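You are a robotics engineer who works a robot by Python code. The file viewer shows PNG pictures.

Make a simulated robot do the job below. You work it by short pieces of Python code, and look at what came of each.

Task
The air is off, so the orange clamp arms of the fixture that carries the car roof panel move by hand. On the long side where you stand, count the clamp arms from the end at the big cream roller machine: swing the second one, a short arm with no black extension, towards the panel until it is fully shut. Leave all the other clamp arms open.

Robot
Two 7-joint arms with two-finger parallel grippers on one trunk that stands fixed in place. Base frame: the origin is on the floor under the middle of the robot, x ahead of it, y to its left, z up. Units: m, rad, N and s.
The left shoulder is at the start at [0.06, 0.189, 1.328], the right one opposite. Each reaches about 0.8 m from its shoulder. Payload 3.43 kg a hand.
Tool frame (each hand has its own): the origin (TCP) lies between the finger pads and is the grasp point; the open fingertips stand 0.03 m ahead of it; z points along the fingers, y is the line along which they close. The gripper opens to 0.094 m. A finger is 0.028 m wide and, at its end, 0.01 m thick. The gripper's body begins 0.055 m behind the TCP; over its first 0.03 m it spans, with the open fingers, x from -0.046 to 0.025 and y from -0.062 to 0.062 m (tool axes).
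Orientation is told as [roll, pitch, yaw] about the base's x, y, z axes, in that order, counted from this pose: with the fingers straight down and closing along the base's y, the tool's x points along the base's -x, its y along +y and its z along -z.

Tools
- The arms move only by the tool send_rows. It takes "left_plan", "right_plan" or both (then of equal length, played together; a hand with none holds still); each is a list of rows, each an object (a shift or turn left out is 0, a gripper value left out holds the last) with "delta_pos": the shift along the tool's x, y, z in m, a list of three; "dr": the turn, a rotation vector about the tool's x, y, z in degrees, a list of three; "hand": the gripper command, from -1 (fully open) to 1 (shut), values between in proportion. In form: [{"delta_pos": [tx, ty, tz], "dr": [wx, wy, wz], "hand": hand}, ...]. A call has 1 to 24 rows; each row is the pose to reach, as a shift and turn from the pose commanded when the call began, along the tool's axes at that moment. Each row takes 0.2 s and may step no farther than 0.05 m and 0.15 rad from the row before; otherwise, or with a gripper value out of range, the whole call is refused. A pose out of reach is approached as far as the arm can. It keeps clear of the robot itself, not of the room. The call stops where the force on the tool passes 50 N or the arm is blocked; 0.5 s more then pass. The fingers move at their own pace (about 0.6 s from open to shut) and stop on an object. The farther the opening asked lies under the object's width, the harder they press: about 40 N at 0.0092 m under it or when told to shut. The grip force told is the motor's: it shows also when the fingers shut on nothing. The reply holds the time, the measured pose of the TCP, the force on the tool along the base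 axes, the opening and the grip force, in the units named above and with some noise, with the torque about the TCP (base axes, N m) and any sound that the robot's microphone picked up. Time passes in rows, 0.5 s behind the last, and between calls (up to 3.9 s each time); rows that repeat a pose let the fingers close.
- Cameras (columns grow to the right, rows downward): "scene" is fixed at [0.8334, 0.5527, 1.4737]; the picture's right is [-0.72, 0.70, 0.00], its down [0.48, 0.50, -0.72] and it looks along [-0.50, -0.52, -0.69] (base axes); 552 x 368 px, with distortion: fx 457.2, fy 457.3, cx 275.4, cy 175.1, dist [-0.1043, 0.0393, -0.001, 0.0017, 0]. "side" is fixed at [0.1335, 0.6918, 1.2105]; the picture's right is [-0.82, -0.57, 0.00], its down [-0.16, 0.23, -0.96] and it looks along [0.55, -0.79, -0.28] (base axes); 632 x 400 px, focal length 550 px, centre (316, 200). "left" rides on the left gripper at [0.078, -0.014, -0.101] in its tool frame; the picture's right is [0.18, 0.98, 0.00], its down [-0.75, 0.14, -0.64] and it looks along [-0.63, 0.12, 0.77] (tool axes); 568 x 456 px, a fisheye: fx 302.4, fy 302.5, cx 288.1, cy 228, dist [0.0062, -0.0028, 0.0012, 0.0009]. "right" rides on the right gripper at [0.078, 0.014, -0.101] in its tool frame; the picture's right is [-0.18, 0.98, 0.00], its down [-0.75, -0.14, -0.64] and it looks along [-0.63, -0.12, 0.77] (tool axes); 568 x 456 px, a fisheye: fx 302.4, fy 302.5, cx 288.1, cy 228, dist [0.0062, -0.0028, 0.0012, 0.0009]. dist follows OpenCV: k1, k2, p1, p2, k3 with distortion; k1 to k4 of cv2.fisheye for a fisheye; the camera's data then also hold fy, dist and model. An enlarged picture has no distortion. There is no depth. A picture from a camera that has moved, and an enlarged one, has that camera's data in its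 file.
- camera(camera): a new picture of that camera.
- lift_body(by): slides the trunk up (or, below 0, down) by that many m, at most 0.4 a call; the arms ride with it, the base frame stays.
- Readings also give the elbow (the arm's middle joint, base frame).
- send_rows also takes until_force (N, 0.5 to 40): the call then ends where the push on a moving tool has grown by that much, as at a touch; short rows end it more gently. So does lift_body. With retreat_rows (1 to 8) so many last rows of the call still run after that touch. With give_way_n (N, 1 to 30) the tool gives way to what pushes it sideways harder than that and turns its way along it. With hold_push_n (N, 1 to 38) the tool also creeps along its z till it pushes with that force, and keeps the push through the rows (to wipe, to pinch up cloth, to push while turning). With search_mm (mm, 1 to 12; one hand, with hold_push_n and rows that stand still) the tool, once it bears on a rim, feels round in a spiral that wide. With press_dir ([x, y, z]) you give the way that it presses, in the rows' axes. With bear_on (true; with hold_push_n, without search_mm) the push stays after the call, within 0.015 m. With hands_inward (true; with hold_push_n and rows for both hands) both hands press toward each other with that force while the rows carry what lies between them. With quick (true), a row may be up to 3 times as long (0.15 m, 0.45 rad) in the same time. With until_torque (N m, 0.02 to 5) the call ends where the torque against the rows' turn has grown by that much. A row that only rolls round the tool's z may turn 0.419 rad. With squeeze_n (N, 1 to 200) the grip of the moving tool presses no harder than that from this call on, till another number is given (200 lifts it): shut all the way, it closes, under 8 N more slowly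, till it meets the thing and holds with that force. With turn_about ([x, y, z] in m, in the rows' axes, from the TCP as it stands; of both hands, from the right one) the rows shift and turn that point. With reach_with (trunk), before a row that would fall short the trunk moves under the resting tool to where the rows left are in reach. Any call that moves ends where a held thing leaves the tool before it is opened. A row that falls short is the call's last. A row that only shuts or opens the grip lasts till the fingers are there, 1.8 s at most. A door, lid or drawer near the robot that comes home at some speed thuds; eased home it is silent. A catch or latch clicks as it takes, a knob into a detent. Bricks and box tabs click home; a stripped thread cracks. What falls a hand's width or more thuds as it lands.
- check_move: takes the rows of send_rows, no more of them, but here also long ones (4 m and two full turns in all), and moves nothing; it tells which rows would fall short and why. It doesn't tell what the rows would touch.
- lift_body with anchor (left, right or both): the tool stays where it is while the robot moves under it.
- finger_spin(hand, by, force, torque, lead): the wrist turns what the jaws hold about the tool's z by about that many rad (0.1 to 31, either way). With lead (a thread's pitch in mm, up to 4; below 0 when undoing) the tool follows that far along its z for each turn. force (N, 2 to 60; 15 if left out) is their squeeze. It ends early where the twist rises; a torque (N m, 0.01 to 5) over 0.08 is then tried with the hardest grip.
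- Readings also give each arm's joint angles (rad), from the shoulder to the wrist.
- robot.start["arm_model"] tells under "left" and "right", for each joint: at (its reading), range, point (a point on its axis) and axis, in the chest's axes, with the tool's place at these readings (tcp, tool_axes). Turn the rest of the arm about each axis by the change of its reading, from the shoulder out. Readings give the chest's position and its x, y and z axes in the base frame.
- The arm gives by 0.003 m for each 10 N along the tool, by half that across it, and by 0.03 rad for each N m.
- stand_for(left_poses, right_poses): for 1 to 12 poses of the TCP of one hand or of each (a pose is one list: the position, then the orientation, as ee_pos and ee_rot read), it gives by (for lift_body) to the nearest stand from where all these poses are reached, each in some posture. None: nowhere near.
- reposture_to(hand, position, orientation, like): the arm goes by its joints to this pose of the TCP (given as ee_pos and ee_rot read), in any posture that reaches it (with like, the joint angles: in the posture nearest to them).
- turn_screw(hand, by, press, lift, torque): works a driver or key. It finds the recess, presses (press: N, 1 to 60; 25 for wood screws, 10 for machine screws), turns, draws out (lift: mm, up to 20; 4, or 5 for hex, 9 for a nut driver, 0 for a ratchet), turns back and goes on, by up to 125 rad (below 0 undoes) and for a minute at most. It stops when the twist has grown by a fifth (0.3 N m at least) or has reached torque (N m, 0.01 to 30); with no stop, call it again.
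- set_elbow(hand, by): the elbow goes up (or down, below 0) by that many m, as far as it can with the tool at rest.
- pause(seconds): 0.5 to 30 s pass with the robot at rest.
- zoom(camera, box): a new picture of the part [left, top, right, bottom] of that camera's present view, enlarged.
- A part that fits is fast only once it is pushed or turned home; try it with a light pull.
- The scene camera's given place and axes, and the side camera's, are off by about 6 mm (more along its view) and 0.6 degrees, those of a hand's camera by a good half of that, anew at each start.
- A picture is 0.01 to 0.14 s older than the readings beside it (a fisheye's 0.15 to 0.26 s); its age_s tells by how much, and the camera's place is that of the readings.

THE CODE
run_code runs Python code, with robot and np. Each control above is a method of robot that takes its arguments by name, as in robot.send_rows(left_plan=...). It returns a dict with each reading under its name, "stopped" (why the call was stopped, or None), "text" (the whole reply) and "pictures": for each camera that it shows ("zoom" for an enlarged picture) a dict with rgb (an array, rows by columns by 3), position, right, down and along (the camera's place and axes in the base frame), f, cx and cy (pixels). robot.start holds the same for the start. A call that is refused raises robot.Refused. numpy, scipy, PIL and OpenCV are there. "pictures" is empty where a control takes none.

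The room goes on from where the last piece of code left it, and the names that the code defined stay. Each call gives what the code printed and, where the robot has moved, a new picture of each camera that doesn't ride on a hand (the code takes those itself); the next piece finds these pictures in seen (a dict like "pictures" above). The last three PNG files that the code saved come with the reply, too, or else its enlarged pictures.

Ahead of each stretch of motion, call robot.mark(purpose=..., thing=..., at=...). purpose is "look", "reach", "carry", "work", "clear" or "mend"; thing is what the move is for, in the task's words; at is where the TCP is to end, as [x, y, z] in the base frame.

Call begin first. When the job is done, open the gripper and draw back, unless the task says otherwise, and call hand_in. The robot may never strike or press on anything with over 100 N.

Request:
begin()

```text
The code runs in /workdir/runs/start0.
time: 0.0
left_ee_pos: [0.4317, 0.3272, 1.0973]
left_ee_rot: [0.0, 0.002, 0.0]
left_wrist_force: [0.5, -0.3, -0.5]
left_wrist_torque: [-0.01, 0.03, -0.02]
left_grip_width: 0.0942
left_grip_force: 0.1
left_joint angles: [0.354, 0.562, 0.396, 1.688, 0.0, 0.496, -0.356]
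left_elbow: [0.2806, 0.2725, 1.525]
right_ee_pos: [0.4102, -0.0497, 1.1]
right_ee_rot: [-0.003, 0.0, 0.001]
right_wrist_force: [0.0, 0.1, -0.1]
right_wrist_torque: [0.05, 0.02, 0.01]
right_grip_width: 0.094
right_grip_force: 0.0
right_joint angles: [-0.379, 0.48, 0.475, 1.721, 0.0, 0.464, 0.38]
right_elbow: [0.2685, -0.109, 1.5314]
trunk travel left (down, up): [-0.9, 0.09]
chest position: [0.002, 0.0004, 1.3272]
chest axes: [[1.0, -0.0002, -0.0018], [0.0002, 1.0, -0.0009], [0.0018, 0.0009, 1.0]]
at 0 s; pictures: scene, side
```

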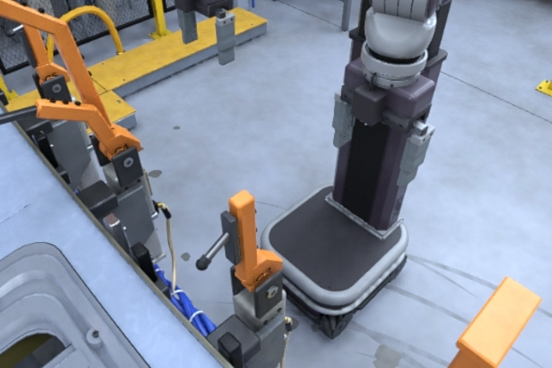

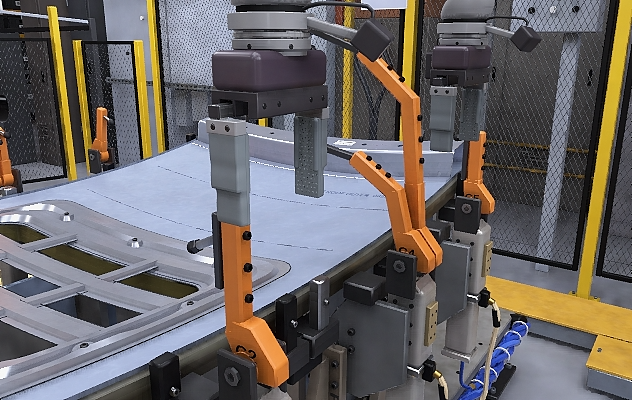

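```python
from PIL import Image
import cv2, os
print(robot.start.keys())
print(robot.start["arm_model"])
P={}
for c in ["scene","side","left","right"]:
    r=robot.camera(camera=c)
    p=r["pictures"][c]
    P[c]=p
    print(c,{k:v for k,v in p.items() if k!='rgb'})
    im=Image.fromarray(p["rgb"]); im=im.resize((im.width*2,im.height*2),Image.LANCZOS); im.save(f"s0_{c}.png")
print(os.getcwd())
```

```text
dict_keys(['stopped', 'text', 'time', 'left_ee_pos', 'left_ee_rot', 'left_wrist_force', 'left_wrist_torque', 'left_grip_width', 'left_grip_force', 'left_joint angles', 'left_elbow', 'right_ee_pos', 'right_ee_rot', 'right_wrist_force', 'right_wrist_torque', 'right_grip_width', 'right_grip_force', 'right_joint angles', 'right_elbow', 'trunk travel left (down, up)', 'chest position', 'chest axes', 'pictures', 'arm_model'])
{'left': {'at': [0.35465, 0.56269, 0.39532, 1.68721, 0.00035, 0.49567, -0.35517], 'range': [[-2.25147, 2.25147], [-0.31416, 2.70526], [-0.45379, 1.65806], [0.03491, 2.56563], [-2.86234, 2.86234], [-2.00713, 0.95993], [-3.00197, 3.00197]], 'point': [[0.0578, 0.1878, -0.0993], [0.0576, 0.1877, 0.0007], [0.1368, 0.217, 0.1351], [0.2772, 0.2689, 0.1984], [0.3445, 0.2939, 0.1389], [0.427, 0.3245, -0.0226], [0.4272, 0.3245, -0.0926]], 'axis': [[-0.0018, -0.0009, 1.0], [-0.3473, 0.9378, 0.0002], [-0.3473, 0.9378, 0.0002], [-0.3473, 0.9378, 0.0002], [-0.4482, -0.1662, 0.8783], [-0.3476, 0.9376, 0.0], [-0.0025, -0.0009, 1.0]], 'slides': [False, False, False, False, False, False, False], 'tcp': [0.4275, 0.3247, -0.2276], 'tool_axes': [[-1.0, 0.0003, -0.0025], [0.0002, 1.0, 0.0009], [0.0025, 0.0009, -1.0]]}, 'right': {'at': [-0.37926, 0.47962, 0.47525, 1.72142, -0.0007, 0.46443, 0.38013], 'range': [[-2.25147, 2.25147], [-0.31416, 2.70526], [-0.45379, 1.65806], [0.03491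, 2.56563], [-2.86234, 2.86234], [-2.00713, 0.95993], [-3.00197, 3.00197]], 'point': [[0.0578, -0.1899, -0.0997], [0.0576, -0.19, 0.0003], [0.1254, -0.163, 0.1413], [0.2643, -0.1076, 0.205], [0.3293, -0.0817, 0.1434], [0.4062, -0.051, -0.0209], [0.4064, -0.051, -0.0909]], 'axis': [[0.0018, 0.0009, -1.0], [-0.3703, 0.9289, 0.0001], [-0.3703, 0.9289, 0.0001], [-0.3703, 0.9289, 0.0001], [0.4184, 0.1669, -0.8928], [-0.3709, 0.9287, -0.0002], [0.0026, 0.0008, -1.0]], 'slides': [False, False, False, False, False, False, False], 'tcp': [0.4068, -0.0509, -0.2259], 'tool_axes': [[-1.0, 0.0002, -0.0026], [0.0002, 1.0, 0.0008], [0.0026, 0.0008, -1.0]]}}
scene {'position': array([0.8334, 0.5527, 1.4737]), 'right': array([-0.7157,  0.6984,  0.    ]), 'down': array([ 0.4845,  0.4965, -0.7202]), 'along': array([-0.503 , -0.5155, -0.6938]), 'f': 457.2, 'cx': 275.4, 'cy': 175.1, 'fy': 457.3, 'dist': array([-0.1043,  0.0393, -0.001 ,  0.0017,  0.    ]), 'model': 'radial', 'age_s': 0.036}
side {'position': array([0.1335, 0.6918, 1.2105]), 'right': array([-0.8206, -0.5715,  0.    ]), 'down': array([-0.1593,  0.2287, -0.9604]), 'along': array([ 0.5488, -0.7881, -0.2787]), 'f': 549.5, 'cx': 316.0, 'cy': 200.0, 'age_s': 0.045}
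left {'position': array([0.3526, 0.3117, 1.1986]), 'right': array([-0.1823,  0.9833, -0.0022]), 'down': array([0.7548, 0.1414, 0.6405]), 'along': array([ 0.6301,  0.1151, -0.768 ]), 'f': 302.4, 'cx': 288.1, 'cy': 228.0, 'fy': 302.5, 'dist': array([ 0.0062, -0.0028,  0.0012,  0.0009]), 'model': 'fisheye', 'age_s': 0.203}
right {'position': array([ 0.3339, -0.0347,  1.2025]), 'right': array([ 1.838e-01,  9.829e-01, -8.000e-04]), 'down': array([ 0.7543, -0.1406,  0.6414]), 'along': array([ 0.6303, -0.1185, -0.7672]), 'f': 302.4, 'cx': 288.1, 'cy': 228.0, 'fy': 302.5, 'dist': array([ 0.0062, -0.0028,  0.0012,  0.0009]), 'model': 'fisheye', 'age_s': 0.2}
/workdir/runs/start0
at 0 s; pictures: s0_side.png, s0_left.png, s0_right.png
```

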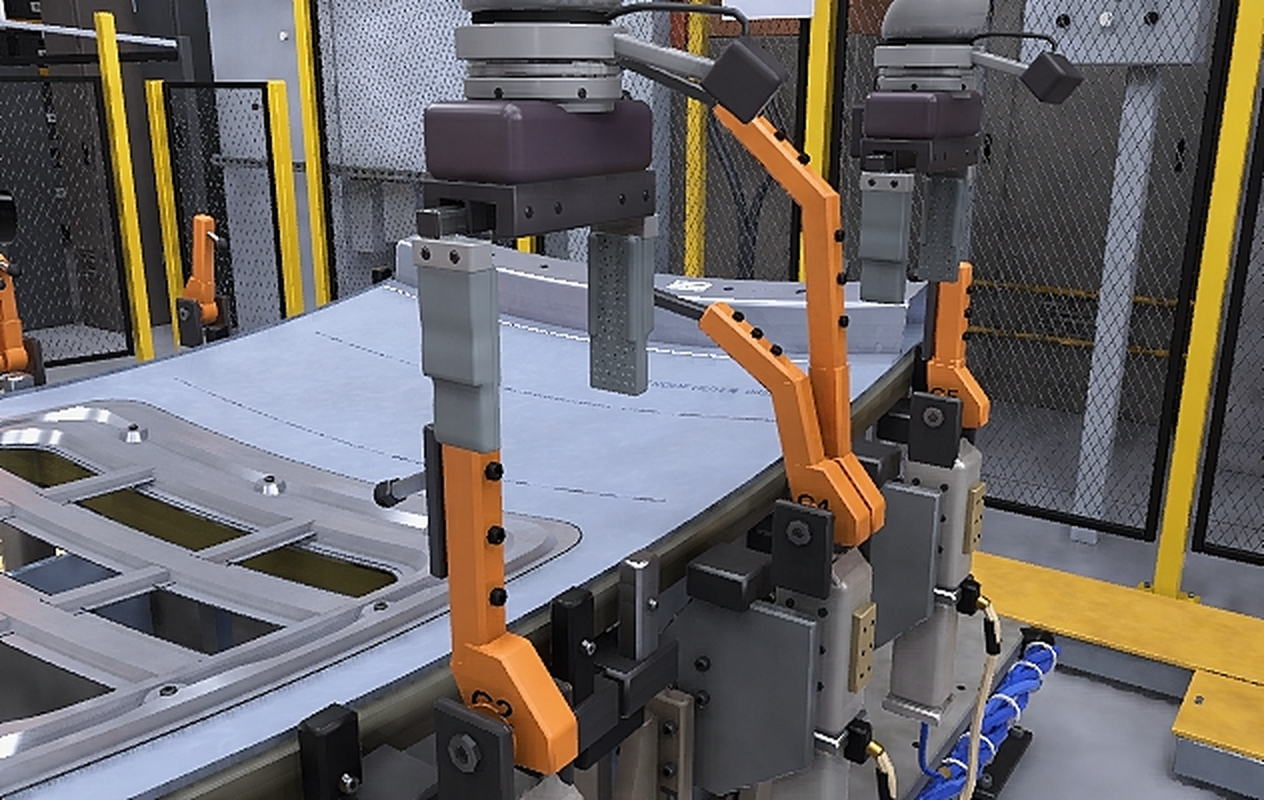

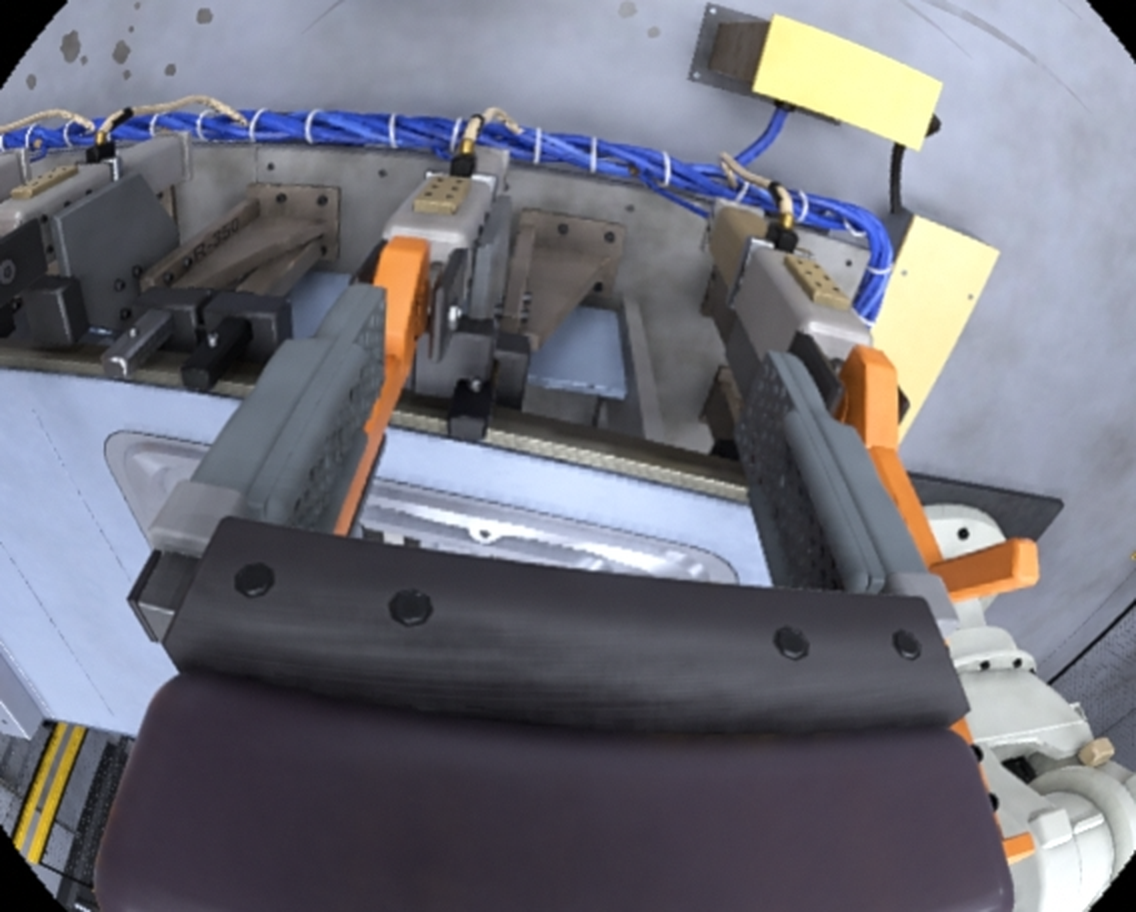

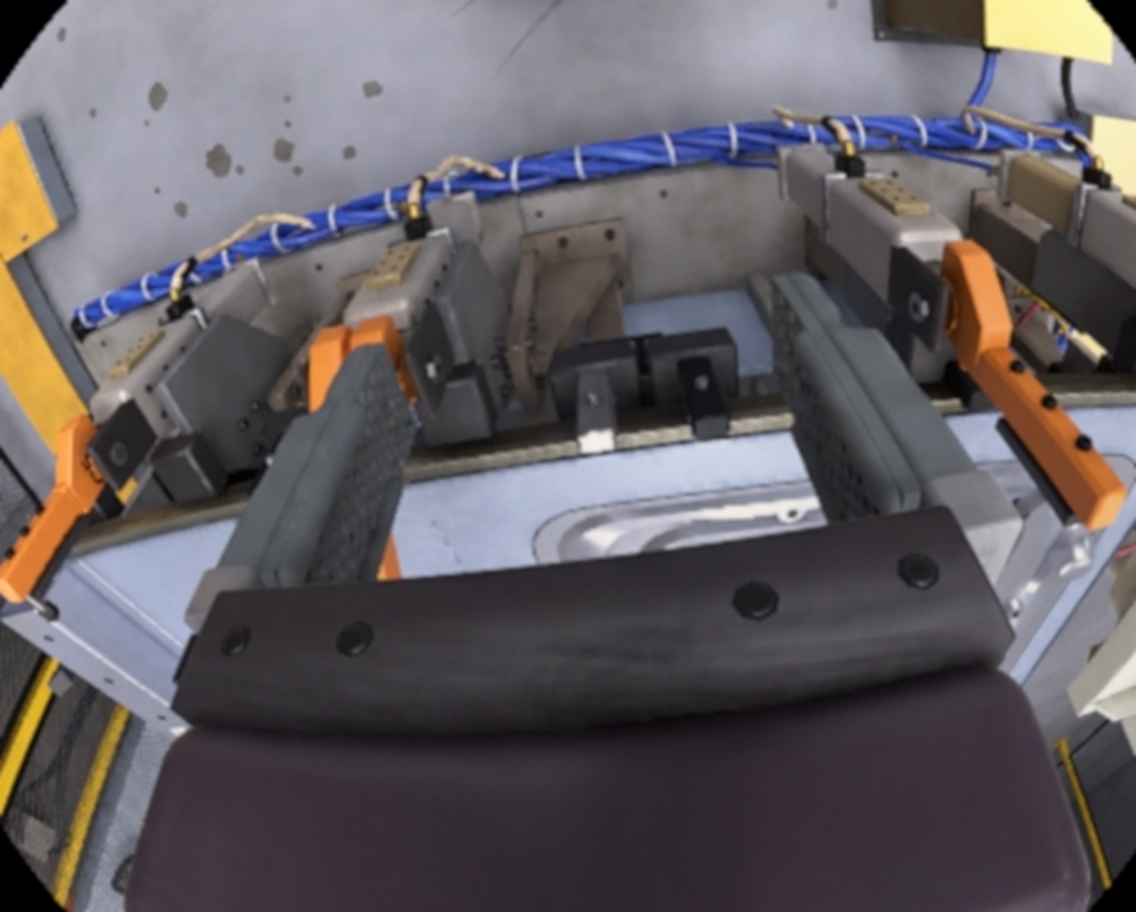

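```python
def Z(cam,box,name):
    r=robot.zoom(camera=cam,box=box)
    p=r["pictures"]["zoom"]
    Image.fromarray(p["rgb"]).save(name)
    print(name,p["rgb"].shape,{k:v for k,v in p.items() if k!='rgb'})
    return p
zs=Z("scene",[170,170,330,368],"z_scene.png")
zd=Z("side",[150,190,350,400],"z_side.png")
zl=Z("left",[360,120,568,456],"z_left.png")
```

```text
z_scene.png (372, 552, 3) {'position': array([0.8334, 0.5527, 1.4737]), 'right': array([-0.7157,  0.6984,  0.    ]), 'down': array([ 0.4845,  0.4965, -0.7202]), 'along': array([-0.503 , -0.5155, -0.6938]), 'f': 838.4, 'cx': 324.3, 'cy': 9.4, 'age_s': 0.036}
z_side.png (400, 632, 3) {'position': array([0.1335, 0.6918, 1.2105]), 'right': array([-0.8206, -0.5715,  0.    ]), 'down': array([-0.1593,  0.2287, -0.9604]), 'along': array([ 0.5488, -0.7881, -0.2787]), 'f': 1046.7, 'cx': 441.7, 'cy': 19.0, 'age_s': 0.045}
z_left.png (568, 568, 3) {'position': array([0.3526, 0.3117, 1.1986]), 'right': array([-0.1823,  0.9833, -0.0022]), 'down': array([0.7548, 0.1414, 0.6405]), 'along': array([ 0.6301,  0.1151, -0.768 ]), 'f': 211.2, 'cx': 114.8, 'cy': 114.8, 'age_s': 0.203}
at 0 s; pictures: z_scene.png, z_side.png, z_left.png
```

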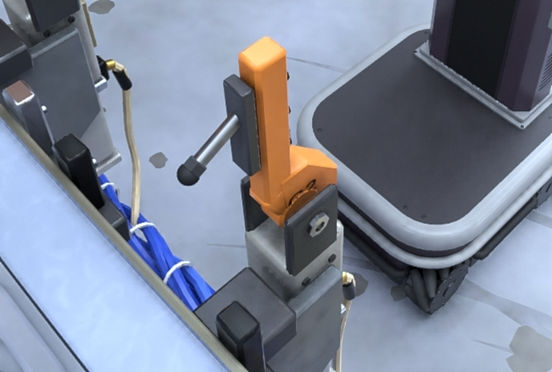

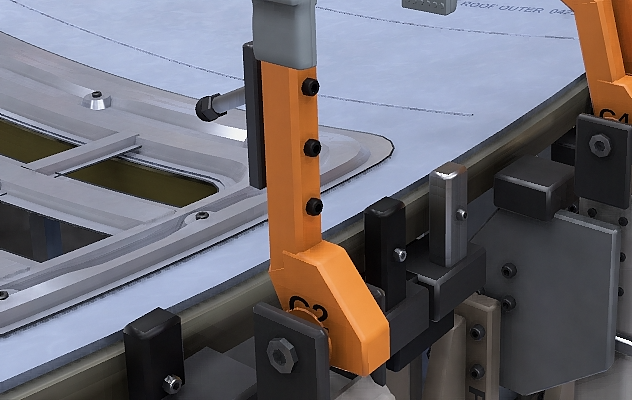

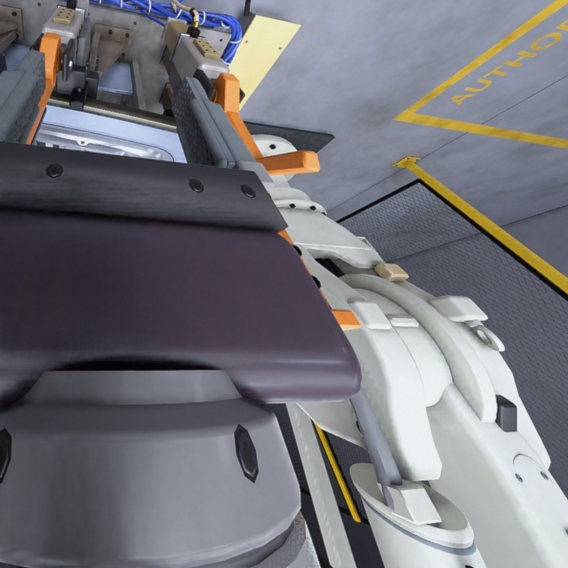

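View /workdir/runs/start0/s0_scene.png

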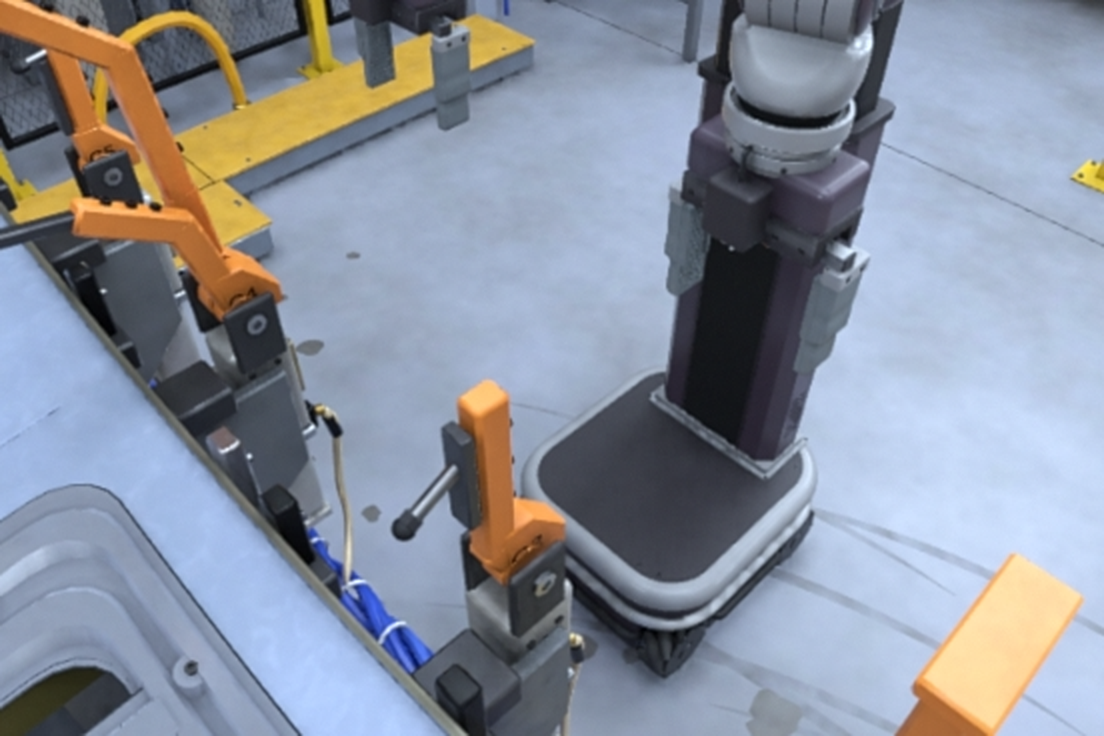

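```python
zs1=Z("scene",[190,180,290,280],"z_scene1.png")
zs2=Z("scene",[215,240,305,330],"z_scene2.png")
zd2=Z("side",[200,300,300,400],"z_side2.png")
zd1=Z("side",[175,195,275,295],"z_side1.png")
zr=Z("right",[420,90,568,290],"z_right.png")
zl2=Z("left",[150,60,290,280],"z_left2.png")
def up(p,name,k=2):
    im=Image.fromarray(p["rgb"]); im=im.resize((im.width*k,im.height*k),Image.LANCZOS); im.save(name)
for p,n in [(zs1,"u_s1"),(zs2,"u_s2"),(zd2,"u_d2"),(zd1,"u_d1"),(zr,"u_r"),(zl2,"u_l2")]:
    up(p,n+".png")
```

```text
z_scene1.png (372, 552, 3) {'position': array([0.8334, 0.5527, 1.4737]), 'right': array([-0.7157,  0.6984,  0.    ]), 'down': array([ 0.4845,  0.4965, -0.7202]), 'along': array([-0.503 , -0.5155, -0.6938]), 'f': 1683.4, 'cx': 408.0, 'cy': -18.1, 'age_s': 0.036}
z_scene2.png (372, 552, 3) {'position': array([0.8334, 0.5527, 1.4737]), 'right': array([-0.7157,  0.6984,  0.    ]), 'down': array([ 0.4845,  0.4965, -0.7202]), 'along': array([-0.503 , -0.5155, -0.6938]), 'f': 1847.3, 'cx': 339.5, 'cy': -263.0, 'age_s': 0.036}
z_side2.png (400, 632, 3) {'position': array([0.1335, 0.6918, 1.2105]), 'right': array([-0.8206, -0.5715,  0.    ]), 'down': array([-0.1593,  0.2287, -0.9604]), 'along': array([ 0.5488, -0.7881, -0.2787]), 'f': 2198.0, 'cx': 580.0, 'cy': -400.0, 'age_s': 0.045}
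z_side1.png (400, 632, 3) {'position': array([0.1335, 0.6918, 1.2105]), 'right': array([-0.8206, -0.5715,  0.    ]), 'down': array([-0.1593,  0.2287, -0.9604]), 'along': array([ 0.5488, -0.7881, -0.2787]), 'f': 2198.0, 'cx': 680.0, 'cy': 20.0, 'age_s': 0.045}
z_right.png (568, 568, 3) {'position': array([ 0.3339, -0.0347,  1.2025]), 'right': array([ 1.838e-01,  9.829e-01, -8.000e-04]), 'down': array([ 0.7543, -0.1406,  0.6414]), 'along': array([ 0.6303, -0.1185, -0.7672]), 'f': 553.0, 'cx': -254.8, 'cy': 403.0, 'age_s': 0.2}
z_left2.png (568, 568, 3) {'position': array([0.3526, 0.3117, 1.1986]), 'right': array([-0.1823,  0.9833, -0.0022]), 'down': array([0.7548, 0.1414, 0.6405]), 'along': array([ 0.6301,  0.1151, -0.768 ]), 'f': 660.4, 'cx': 464.3, 'cy': 444.4, 'age_s': 0.203}
at 0 s; pictures: u_d1.png, u_r.png, u_l2.png
```

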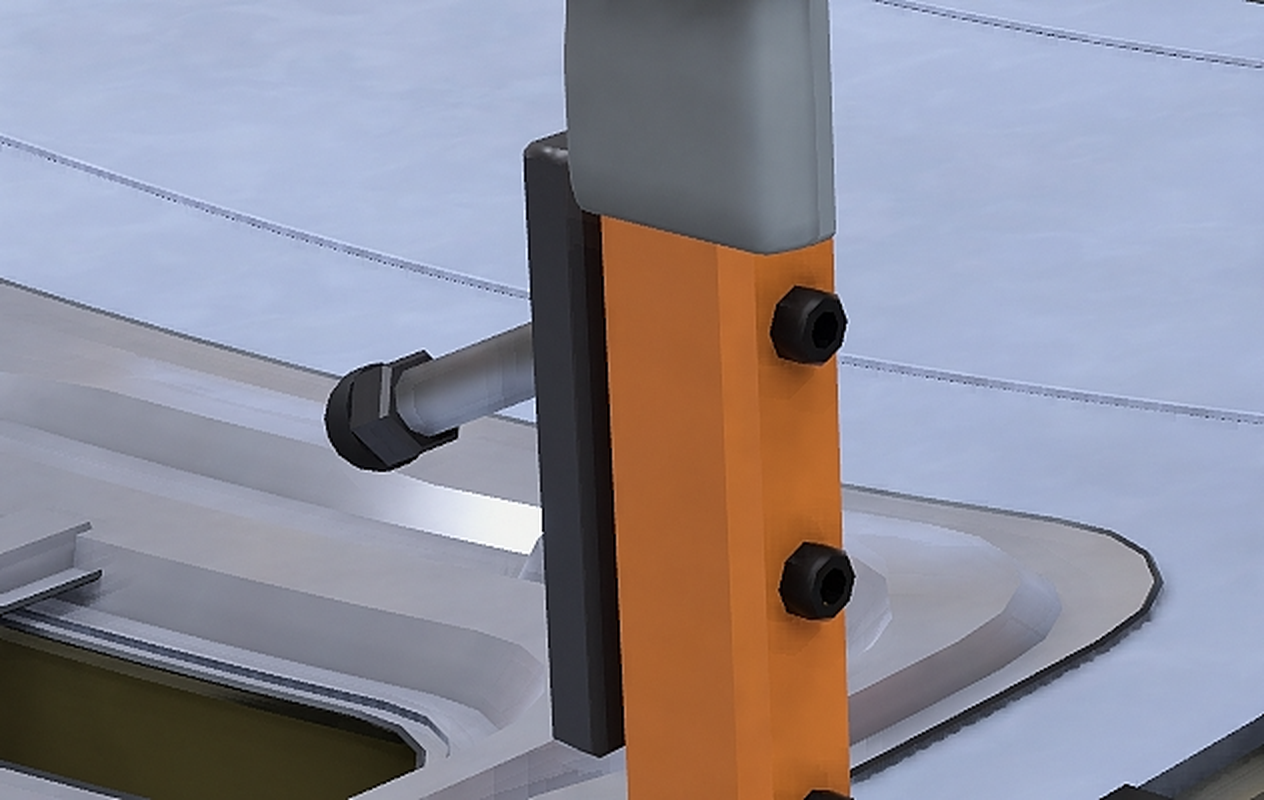

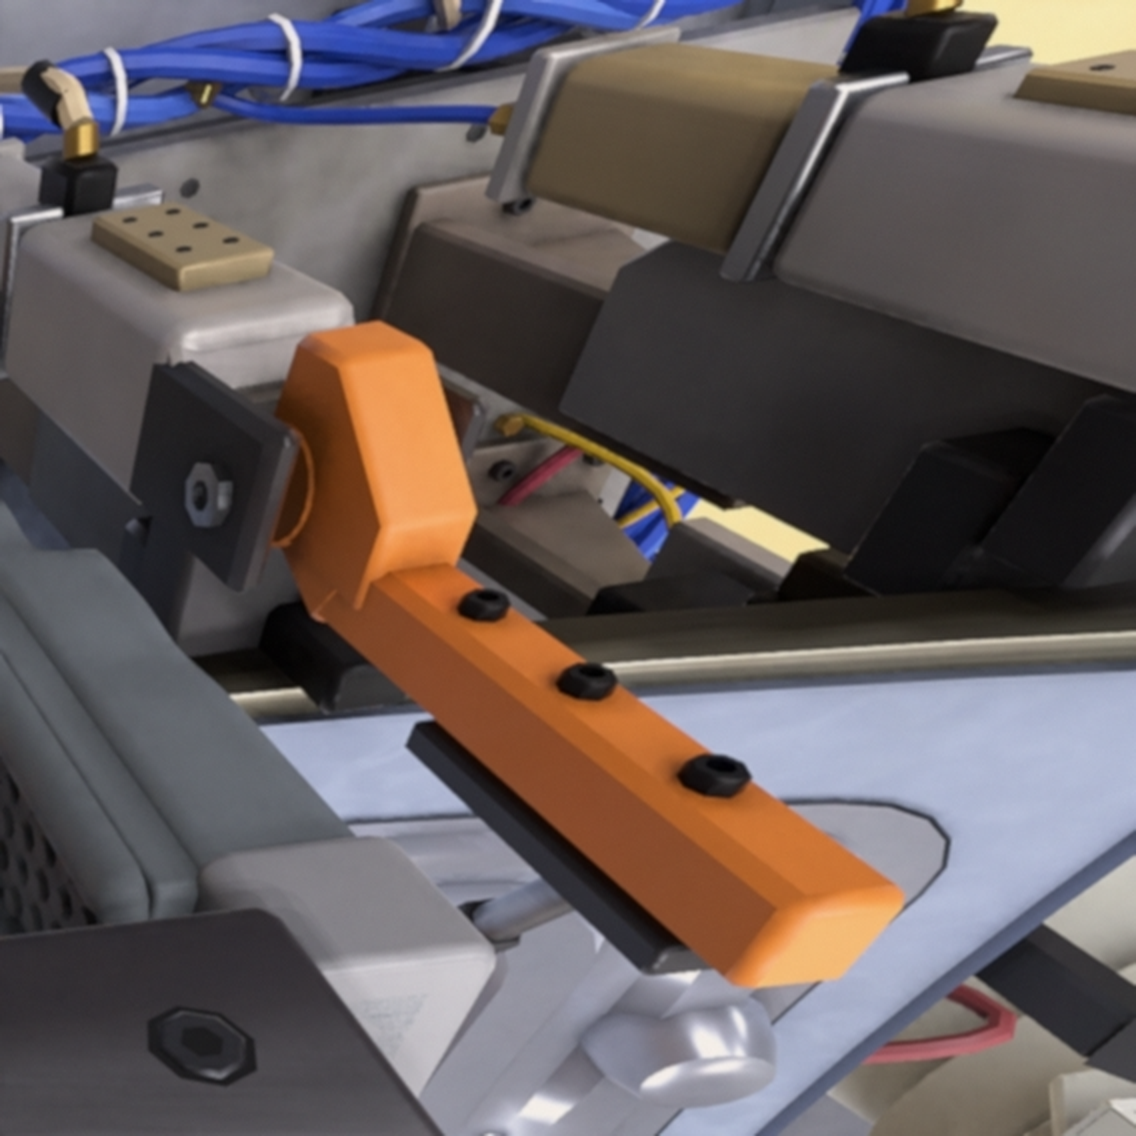

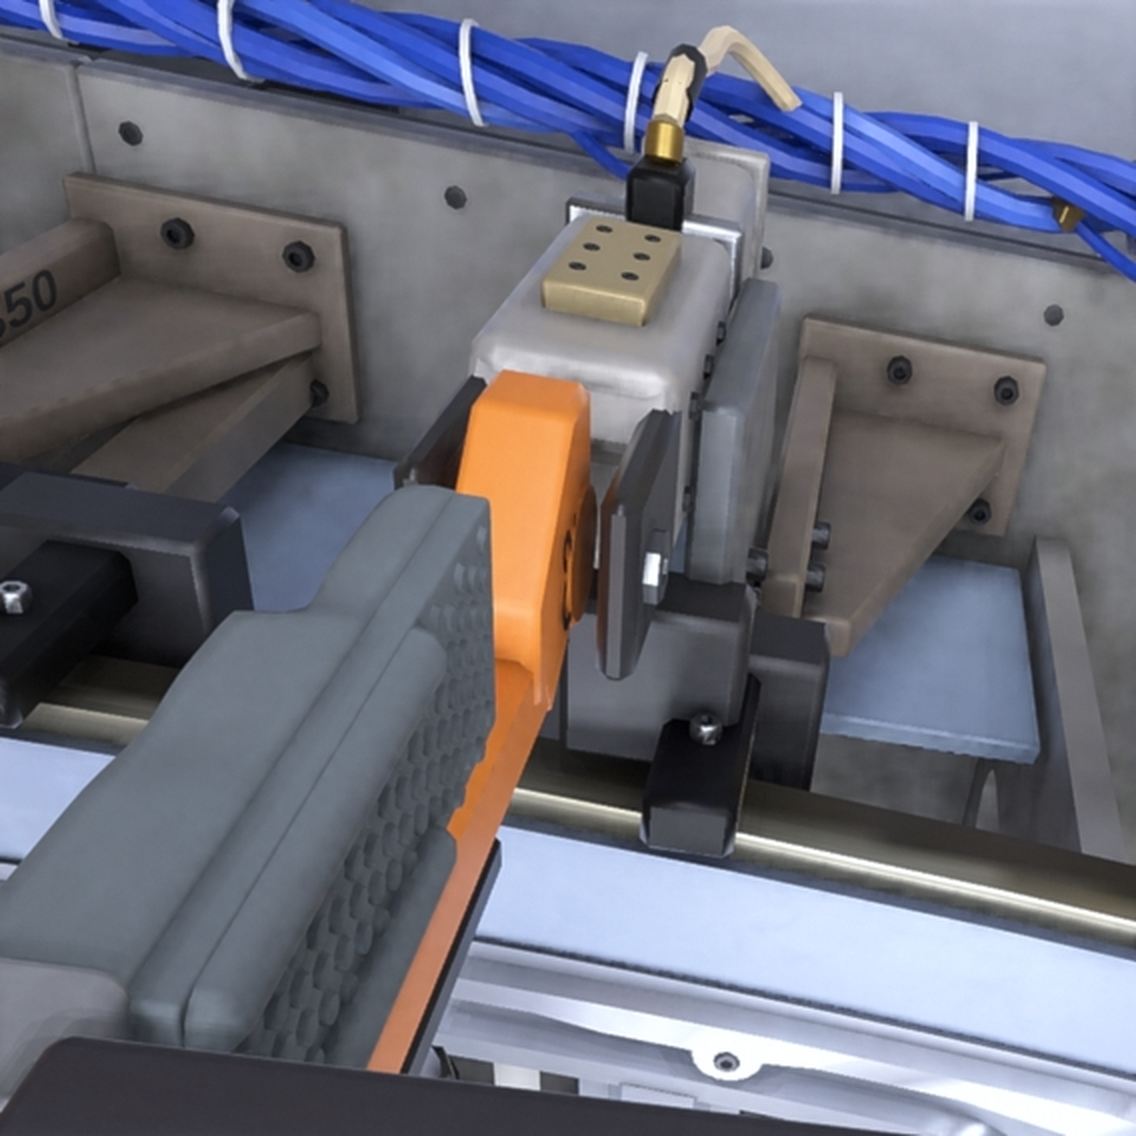

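View /workdir/runs/start0/u_s1.png

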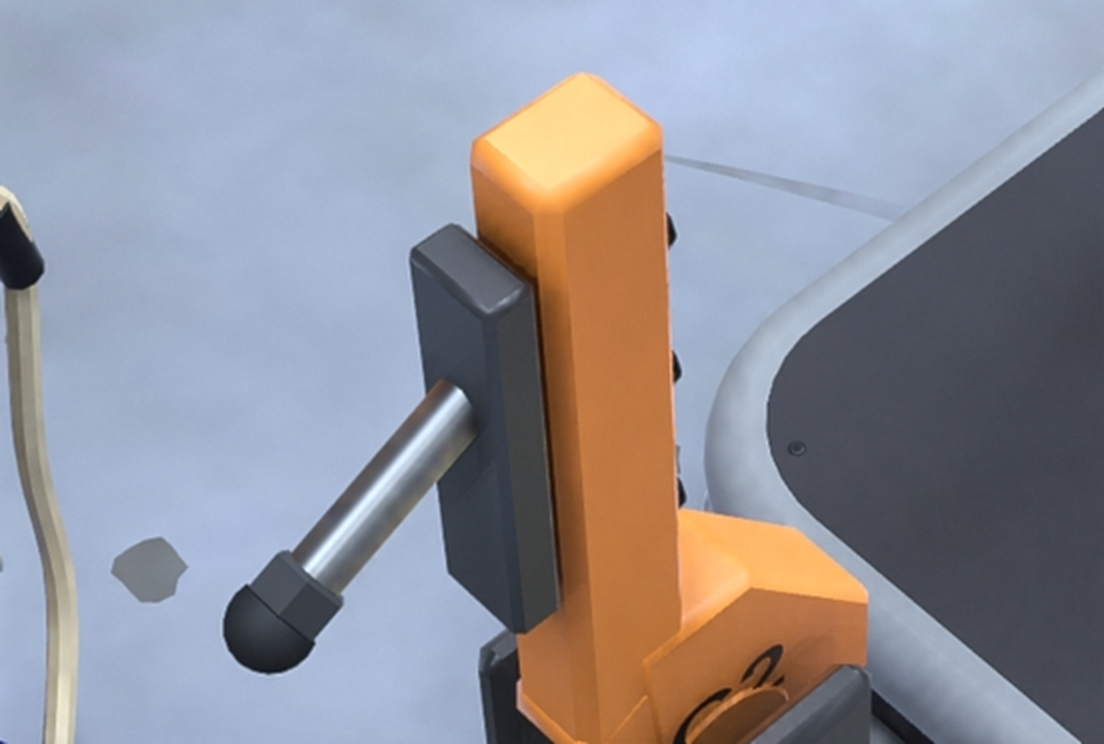

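View /workdir/runs/start0/u_s2.png

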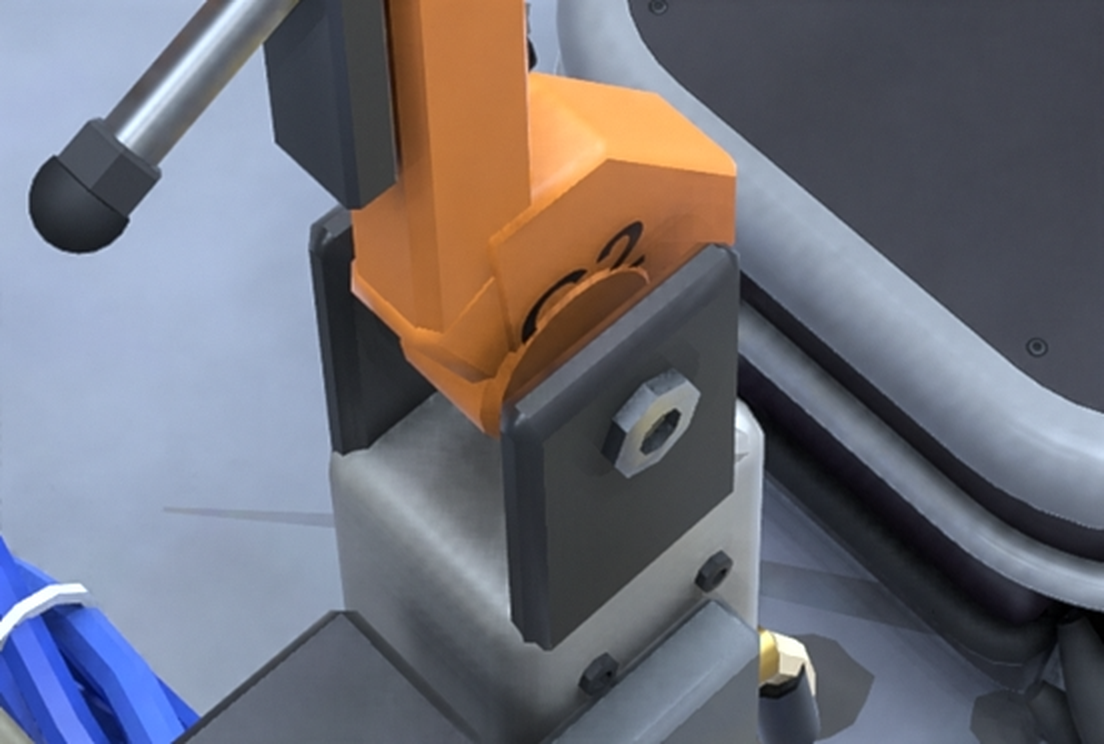

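View /workdir/runs/start0/u_d2.png

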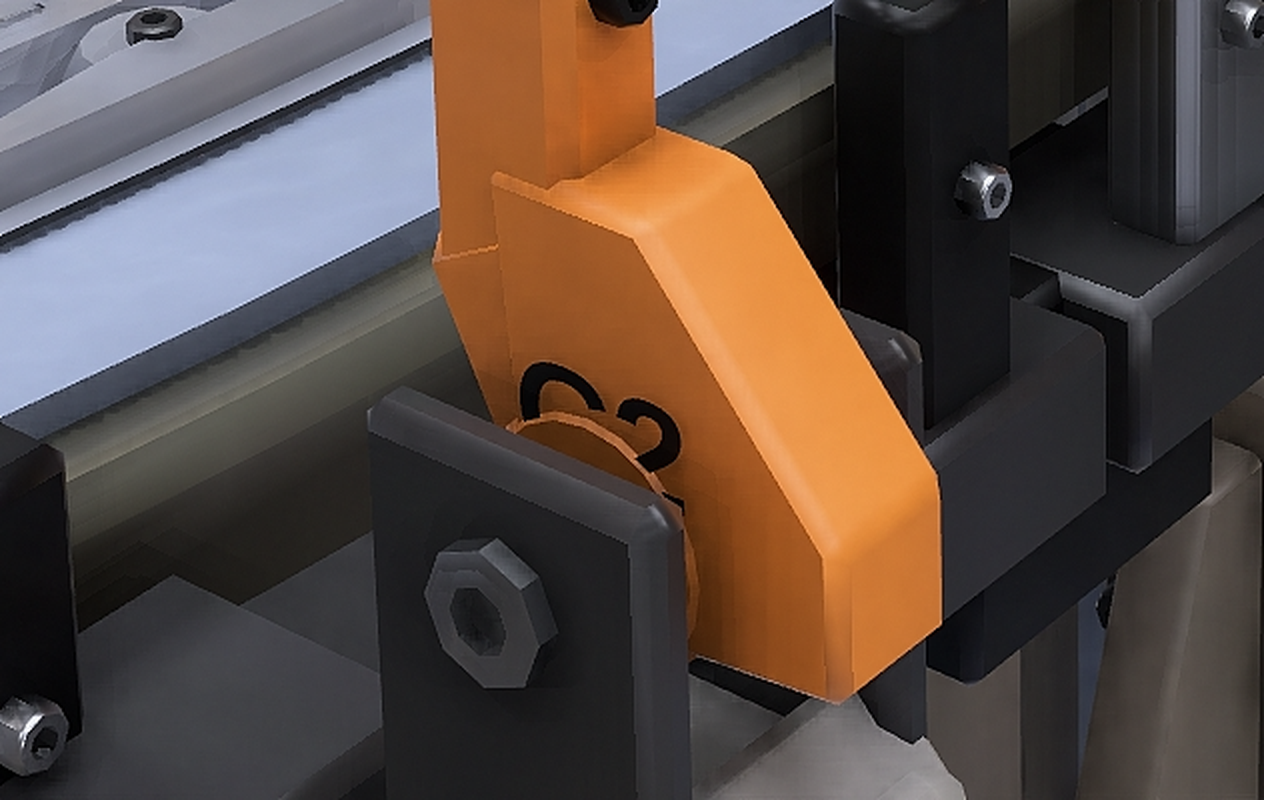

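```python
def ray(p,u,v,k=1):
    u=(u+0.5)/k-0.5; v=(v+0.5)/k-0.5
    if p.get('model')=='fisheye':
        K=np.array([[p['f'],0,p['cx']],[0,p['fy'],p['cy']],[0,0,1.]])
        x,y=cv2.fisheye.undistortPoints(np.array([[[u,v]]],float),K,np.array(p['dist'],float))[0,0]
    elif p.get('model')=='radial':
        K=np.array([[p['f'],0,p['cx']],[0,p['fy'],p['cy']],[0,0,1.]])
        x,y=cv2.undistortPoints(np.array([[[u,v]]],float),K,np.array(p['dist'],float))[0,0]
    else:
        x=(u-p['cx'])/p['f']; y=(v-p['cy'])/p['f']
    d=x*np.array(p['right'])+y*np.array(p['down'])+np.array(p['along'])
    return np.array(p['position']),d/np.linalg.norm(d)
def tri(*rs):
    A=np.zeros((3,3));b=np.zeros(3)
    for o,d in rs:
        M=np.eye(3)-np.outer(d,d);A+=M;b+=M@o
    X=np.linalg.solve(A,b)
    return X.round(4),[round(float(np.linalg.norm(np.cross(X-o,d))),4) for o,d in rs]
def onplane(r,ax,val):
    o,d=r; return (o+d*(val-o[ax])/d[ax]).round(4)
def proj(p,X):
    v=np.array(X)-p['position']; c=np.array([v@p['right'],v@p['down'],v@p['along']])
    if p.get('model')=='fisheye':
        K=np.array([[p['f'],0,p['cx']],[0,p['fy'],p['cy']],[0,0,1.]])
        return cv2.fisheye.projectPoints(c.reshape(1,1,3),np.zeros(3),np.zeros(3),K,np.array(p['dist'],float))[0].ravel()
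    if p.get('model')=='radial':
        K=np.array([[p['f'],0,p['cx']],[0,p['fy'],p['cy']],[0,0,1.]])
        return cv2.projectPoints(c.reshape(1,1,3),np.zeros(3),np.zeros(3),K,np.array(p['dist'],float))[0].ravel()
    return np.array([p['cx']+p['f']*c[0]/c[2],p['cy']+p['f']*c[1]/c[2]])
print('nut+y',tri(ray(zs2,660,430,2),ray(zd2,476,619,2),ray(zl2,662,568,2)))
print('nut+y fixed',tri(ray(zs2,660,430,2),ray(zd2,476,619,2)))
print('ball',tri(ray(zs1,268,627,2),ray(zd1,375,420,2)))
print('top',tri(ray(zs1,567,135,2),ray(zr,825,940,2)))
print('screw top',tri(ray(zd1,825,327,2),ray(zr,716,768,2)))
print('screw mid',tri(ray(zd1,832,585,2),ray(zr,588,675,2)))
print('screw bot',tri(ray(zd,316,208,1),ray(zr,485,600,2)))
print('hub corner',tri(ray(zs2,604,157,2),ray(zd2,634,238,2),ray(zl2,541,628,2)))
print('hub corner2',tri(ray(zs2,735,177,2),ray(zd2,823,556,2)))
print('hub spur',tri(ray(zs2,492,242,2),ray(zd2,493,180,2),ray(zl2,536,700,2)))
print('plate top corner',tri(ray(zs1,492,315,2),ray(zd1,527,152,2),ray(zl2,500,850,2))[0], tri(ray(zs1,492,315,2),ray(zd1,527,152,2)))
print('plate bot corner',tri(ray(zs1,520,632,2),ray(zd1,556,740,2),ray(zl2,500,845,2)))
```

```text
nut+y (array([0.5553, 0.2634, 0.813 ]), [0.0041, 0.0051, 0.0013])
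nut+y fixed (array([0.5556, 0.2644, 0.814 ]), [0.0046, 0.0046])
ball (array([0.6535, 0.2245, 0.9507]), [0.0041, 0.0041])
top (array([0.5724, 0.2257, 1.0299]), [0.0035, 0.0035])
screw top (array([0.5529, 0.2302, 0.9871]), [0.0008, 0.0008])
screw mid (array([0.5531, 0.2305, 0.9455]), [0.0007, 0.0007])
screw bot (array([0.5538, 0.2313, 0.9037]), [0.0004, 0.0004])
hub corner (array([0.546 , 0.238 , 0.8716]), [0.0043, 0.0045, 0.0018])
hub corner2 (array([0.5084, 0.238 , 0.8283]), [0.0042, 0.0042])
hub spur (array([0.574 , 0.2366, 0.8703]), [0.0041, 0.0047, 0.0012])
plate top corner [0.5816 0.2386 0.9886] (array([0.6039, 0.2355, 1.0087]), [0.0036, 0.0036])
plate bot corner (array([0.6025, 0.234 , 0.9077]), [0.0045, 0.0052, 0.0038])
at 0 s; pictures: none, as the robot has not moved
```

```python
za=Z("scene",[0,220,220,368],"z_a.png")
zb=Z("side",[0,190,300,400],"z_b.png")
zc=Z("right",[250,150,450,290],"z_c.png")
up(za,"u_a.png");up(zb,"u_b.png");up(zc,"u_c.png")
```

```text
z_a.png (372, 552, 3) {'position': array([0.8334, 0.5527, 1.4737]), 'right': array([-0.7157,  0.6984,  0.    ]), 'down': array([ 0.4845,  0.4965, -0.7202]), 'along': array([-0.503 , -0.5155, -0.6938]), 'f': 1072.5, 'cx': 682.3, 'cy': -105.6, 'age_s': 0.036}
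z_b.png (400, 632, 3) {'position': array([0.1335, 0.6918, 1.2105]), 'right': array([-0.8206, -0.5715,  0.    ]), 'down': array([-0.1593,  0.2287, -0.9604]), 'along': array([ 0.5488, -0.7881, -0.2787]), 'f': 1046.7, 'cx': 601.9, 'cy': 19.0, 'age_s': 0.045}
z_c.png (568, 568, 3) {'position': array([ 0.3339, -0.0347,  1.2025]), 'right': array([ 1.838e-01,  9.829e-01, -8.000e-04]), 'down': array([ 0.7543, -0.1406,  0.6414]), 'along': array([ 0.6303, -0.1185, -0.7672]), 'f': 771.0, 'cx': 99.7, 'cy': 307.9, 'age_s': 0.2}
at 0 s; pictures: u_a.png, u_b.png, u_c.png
```

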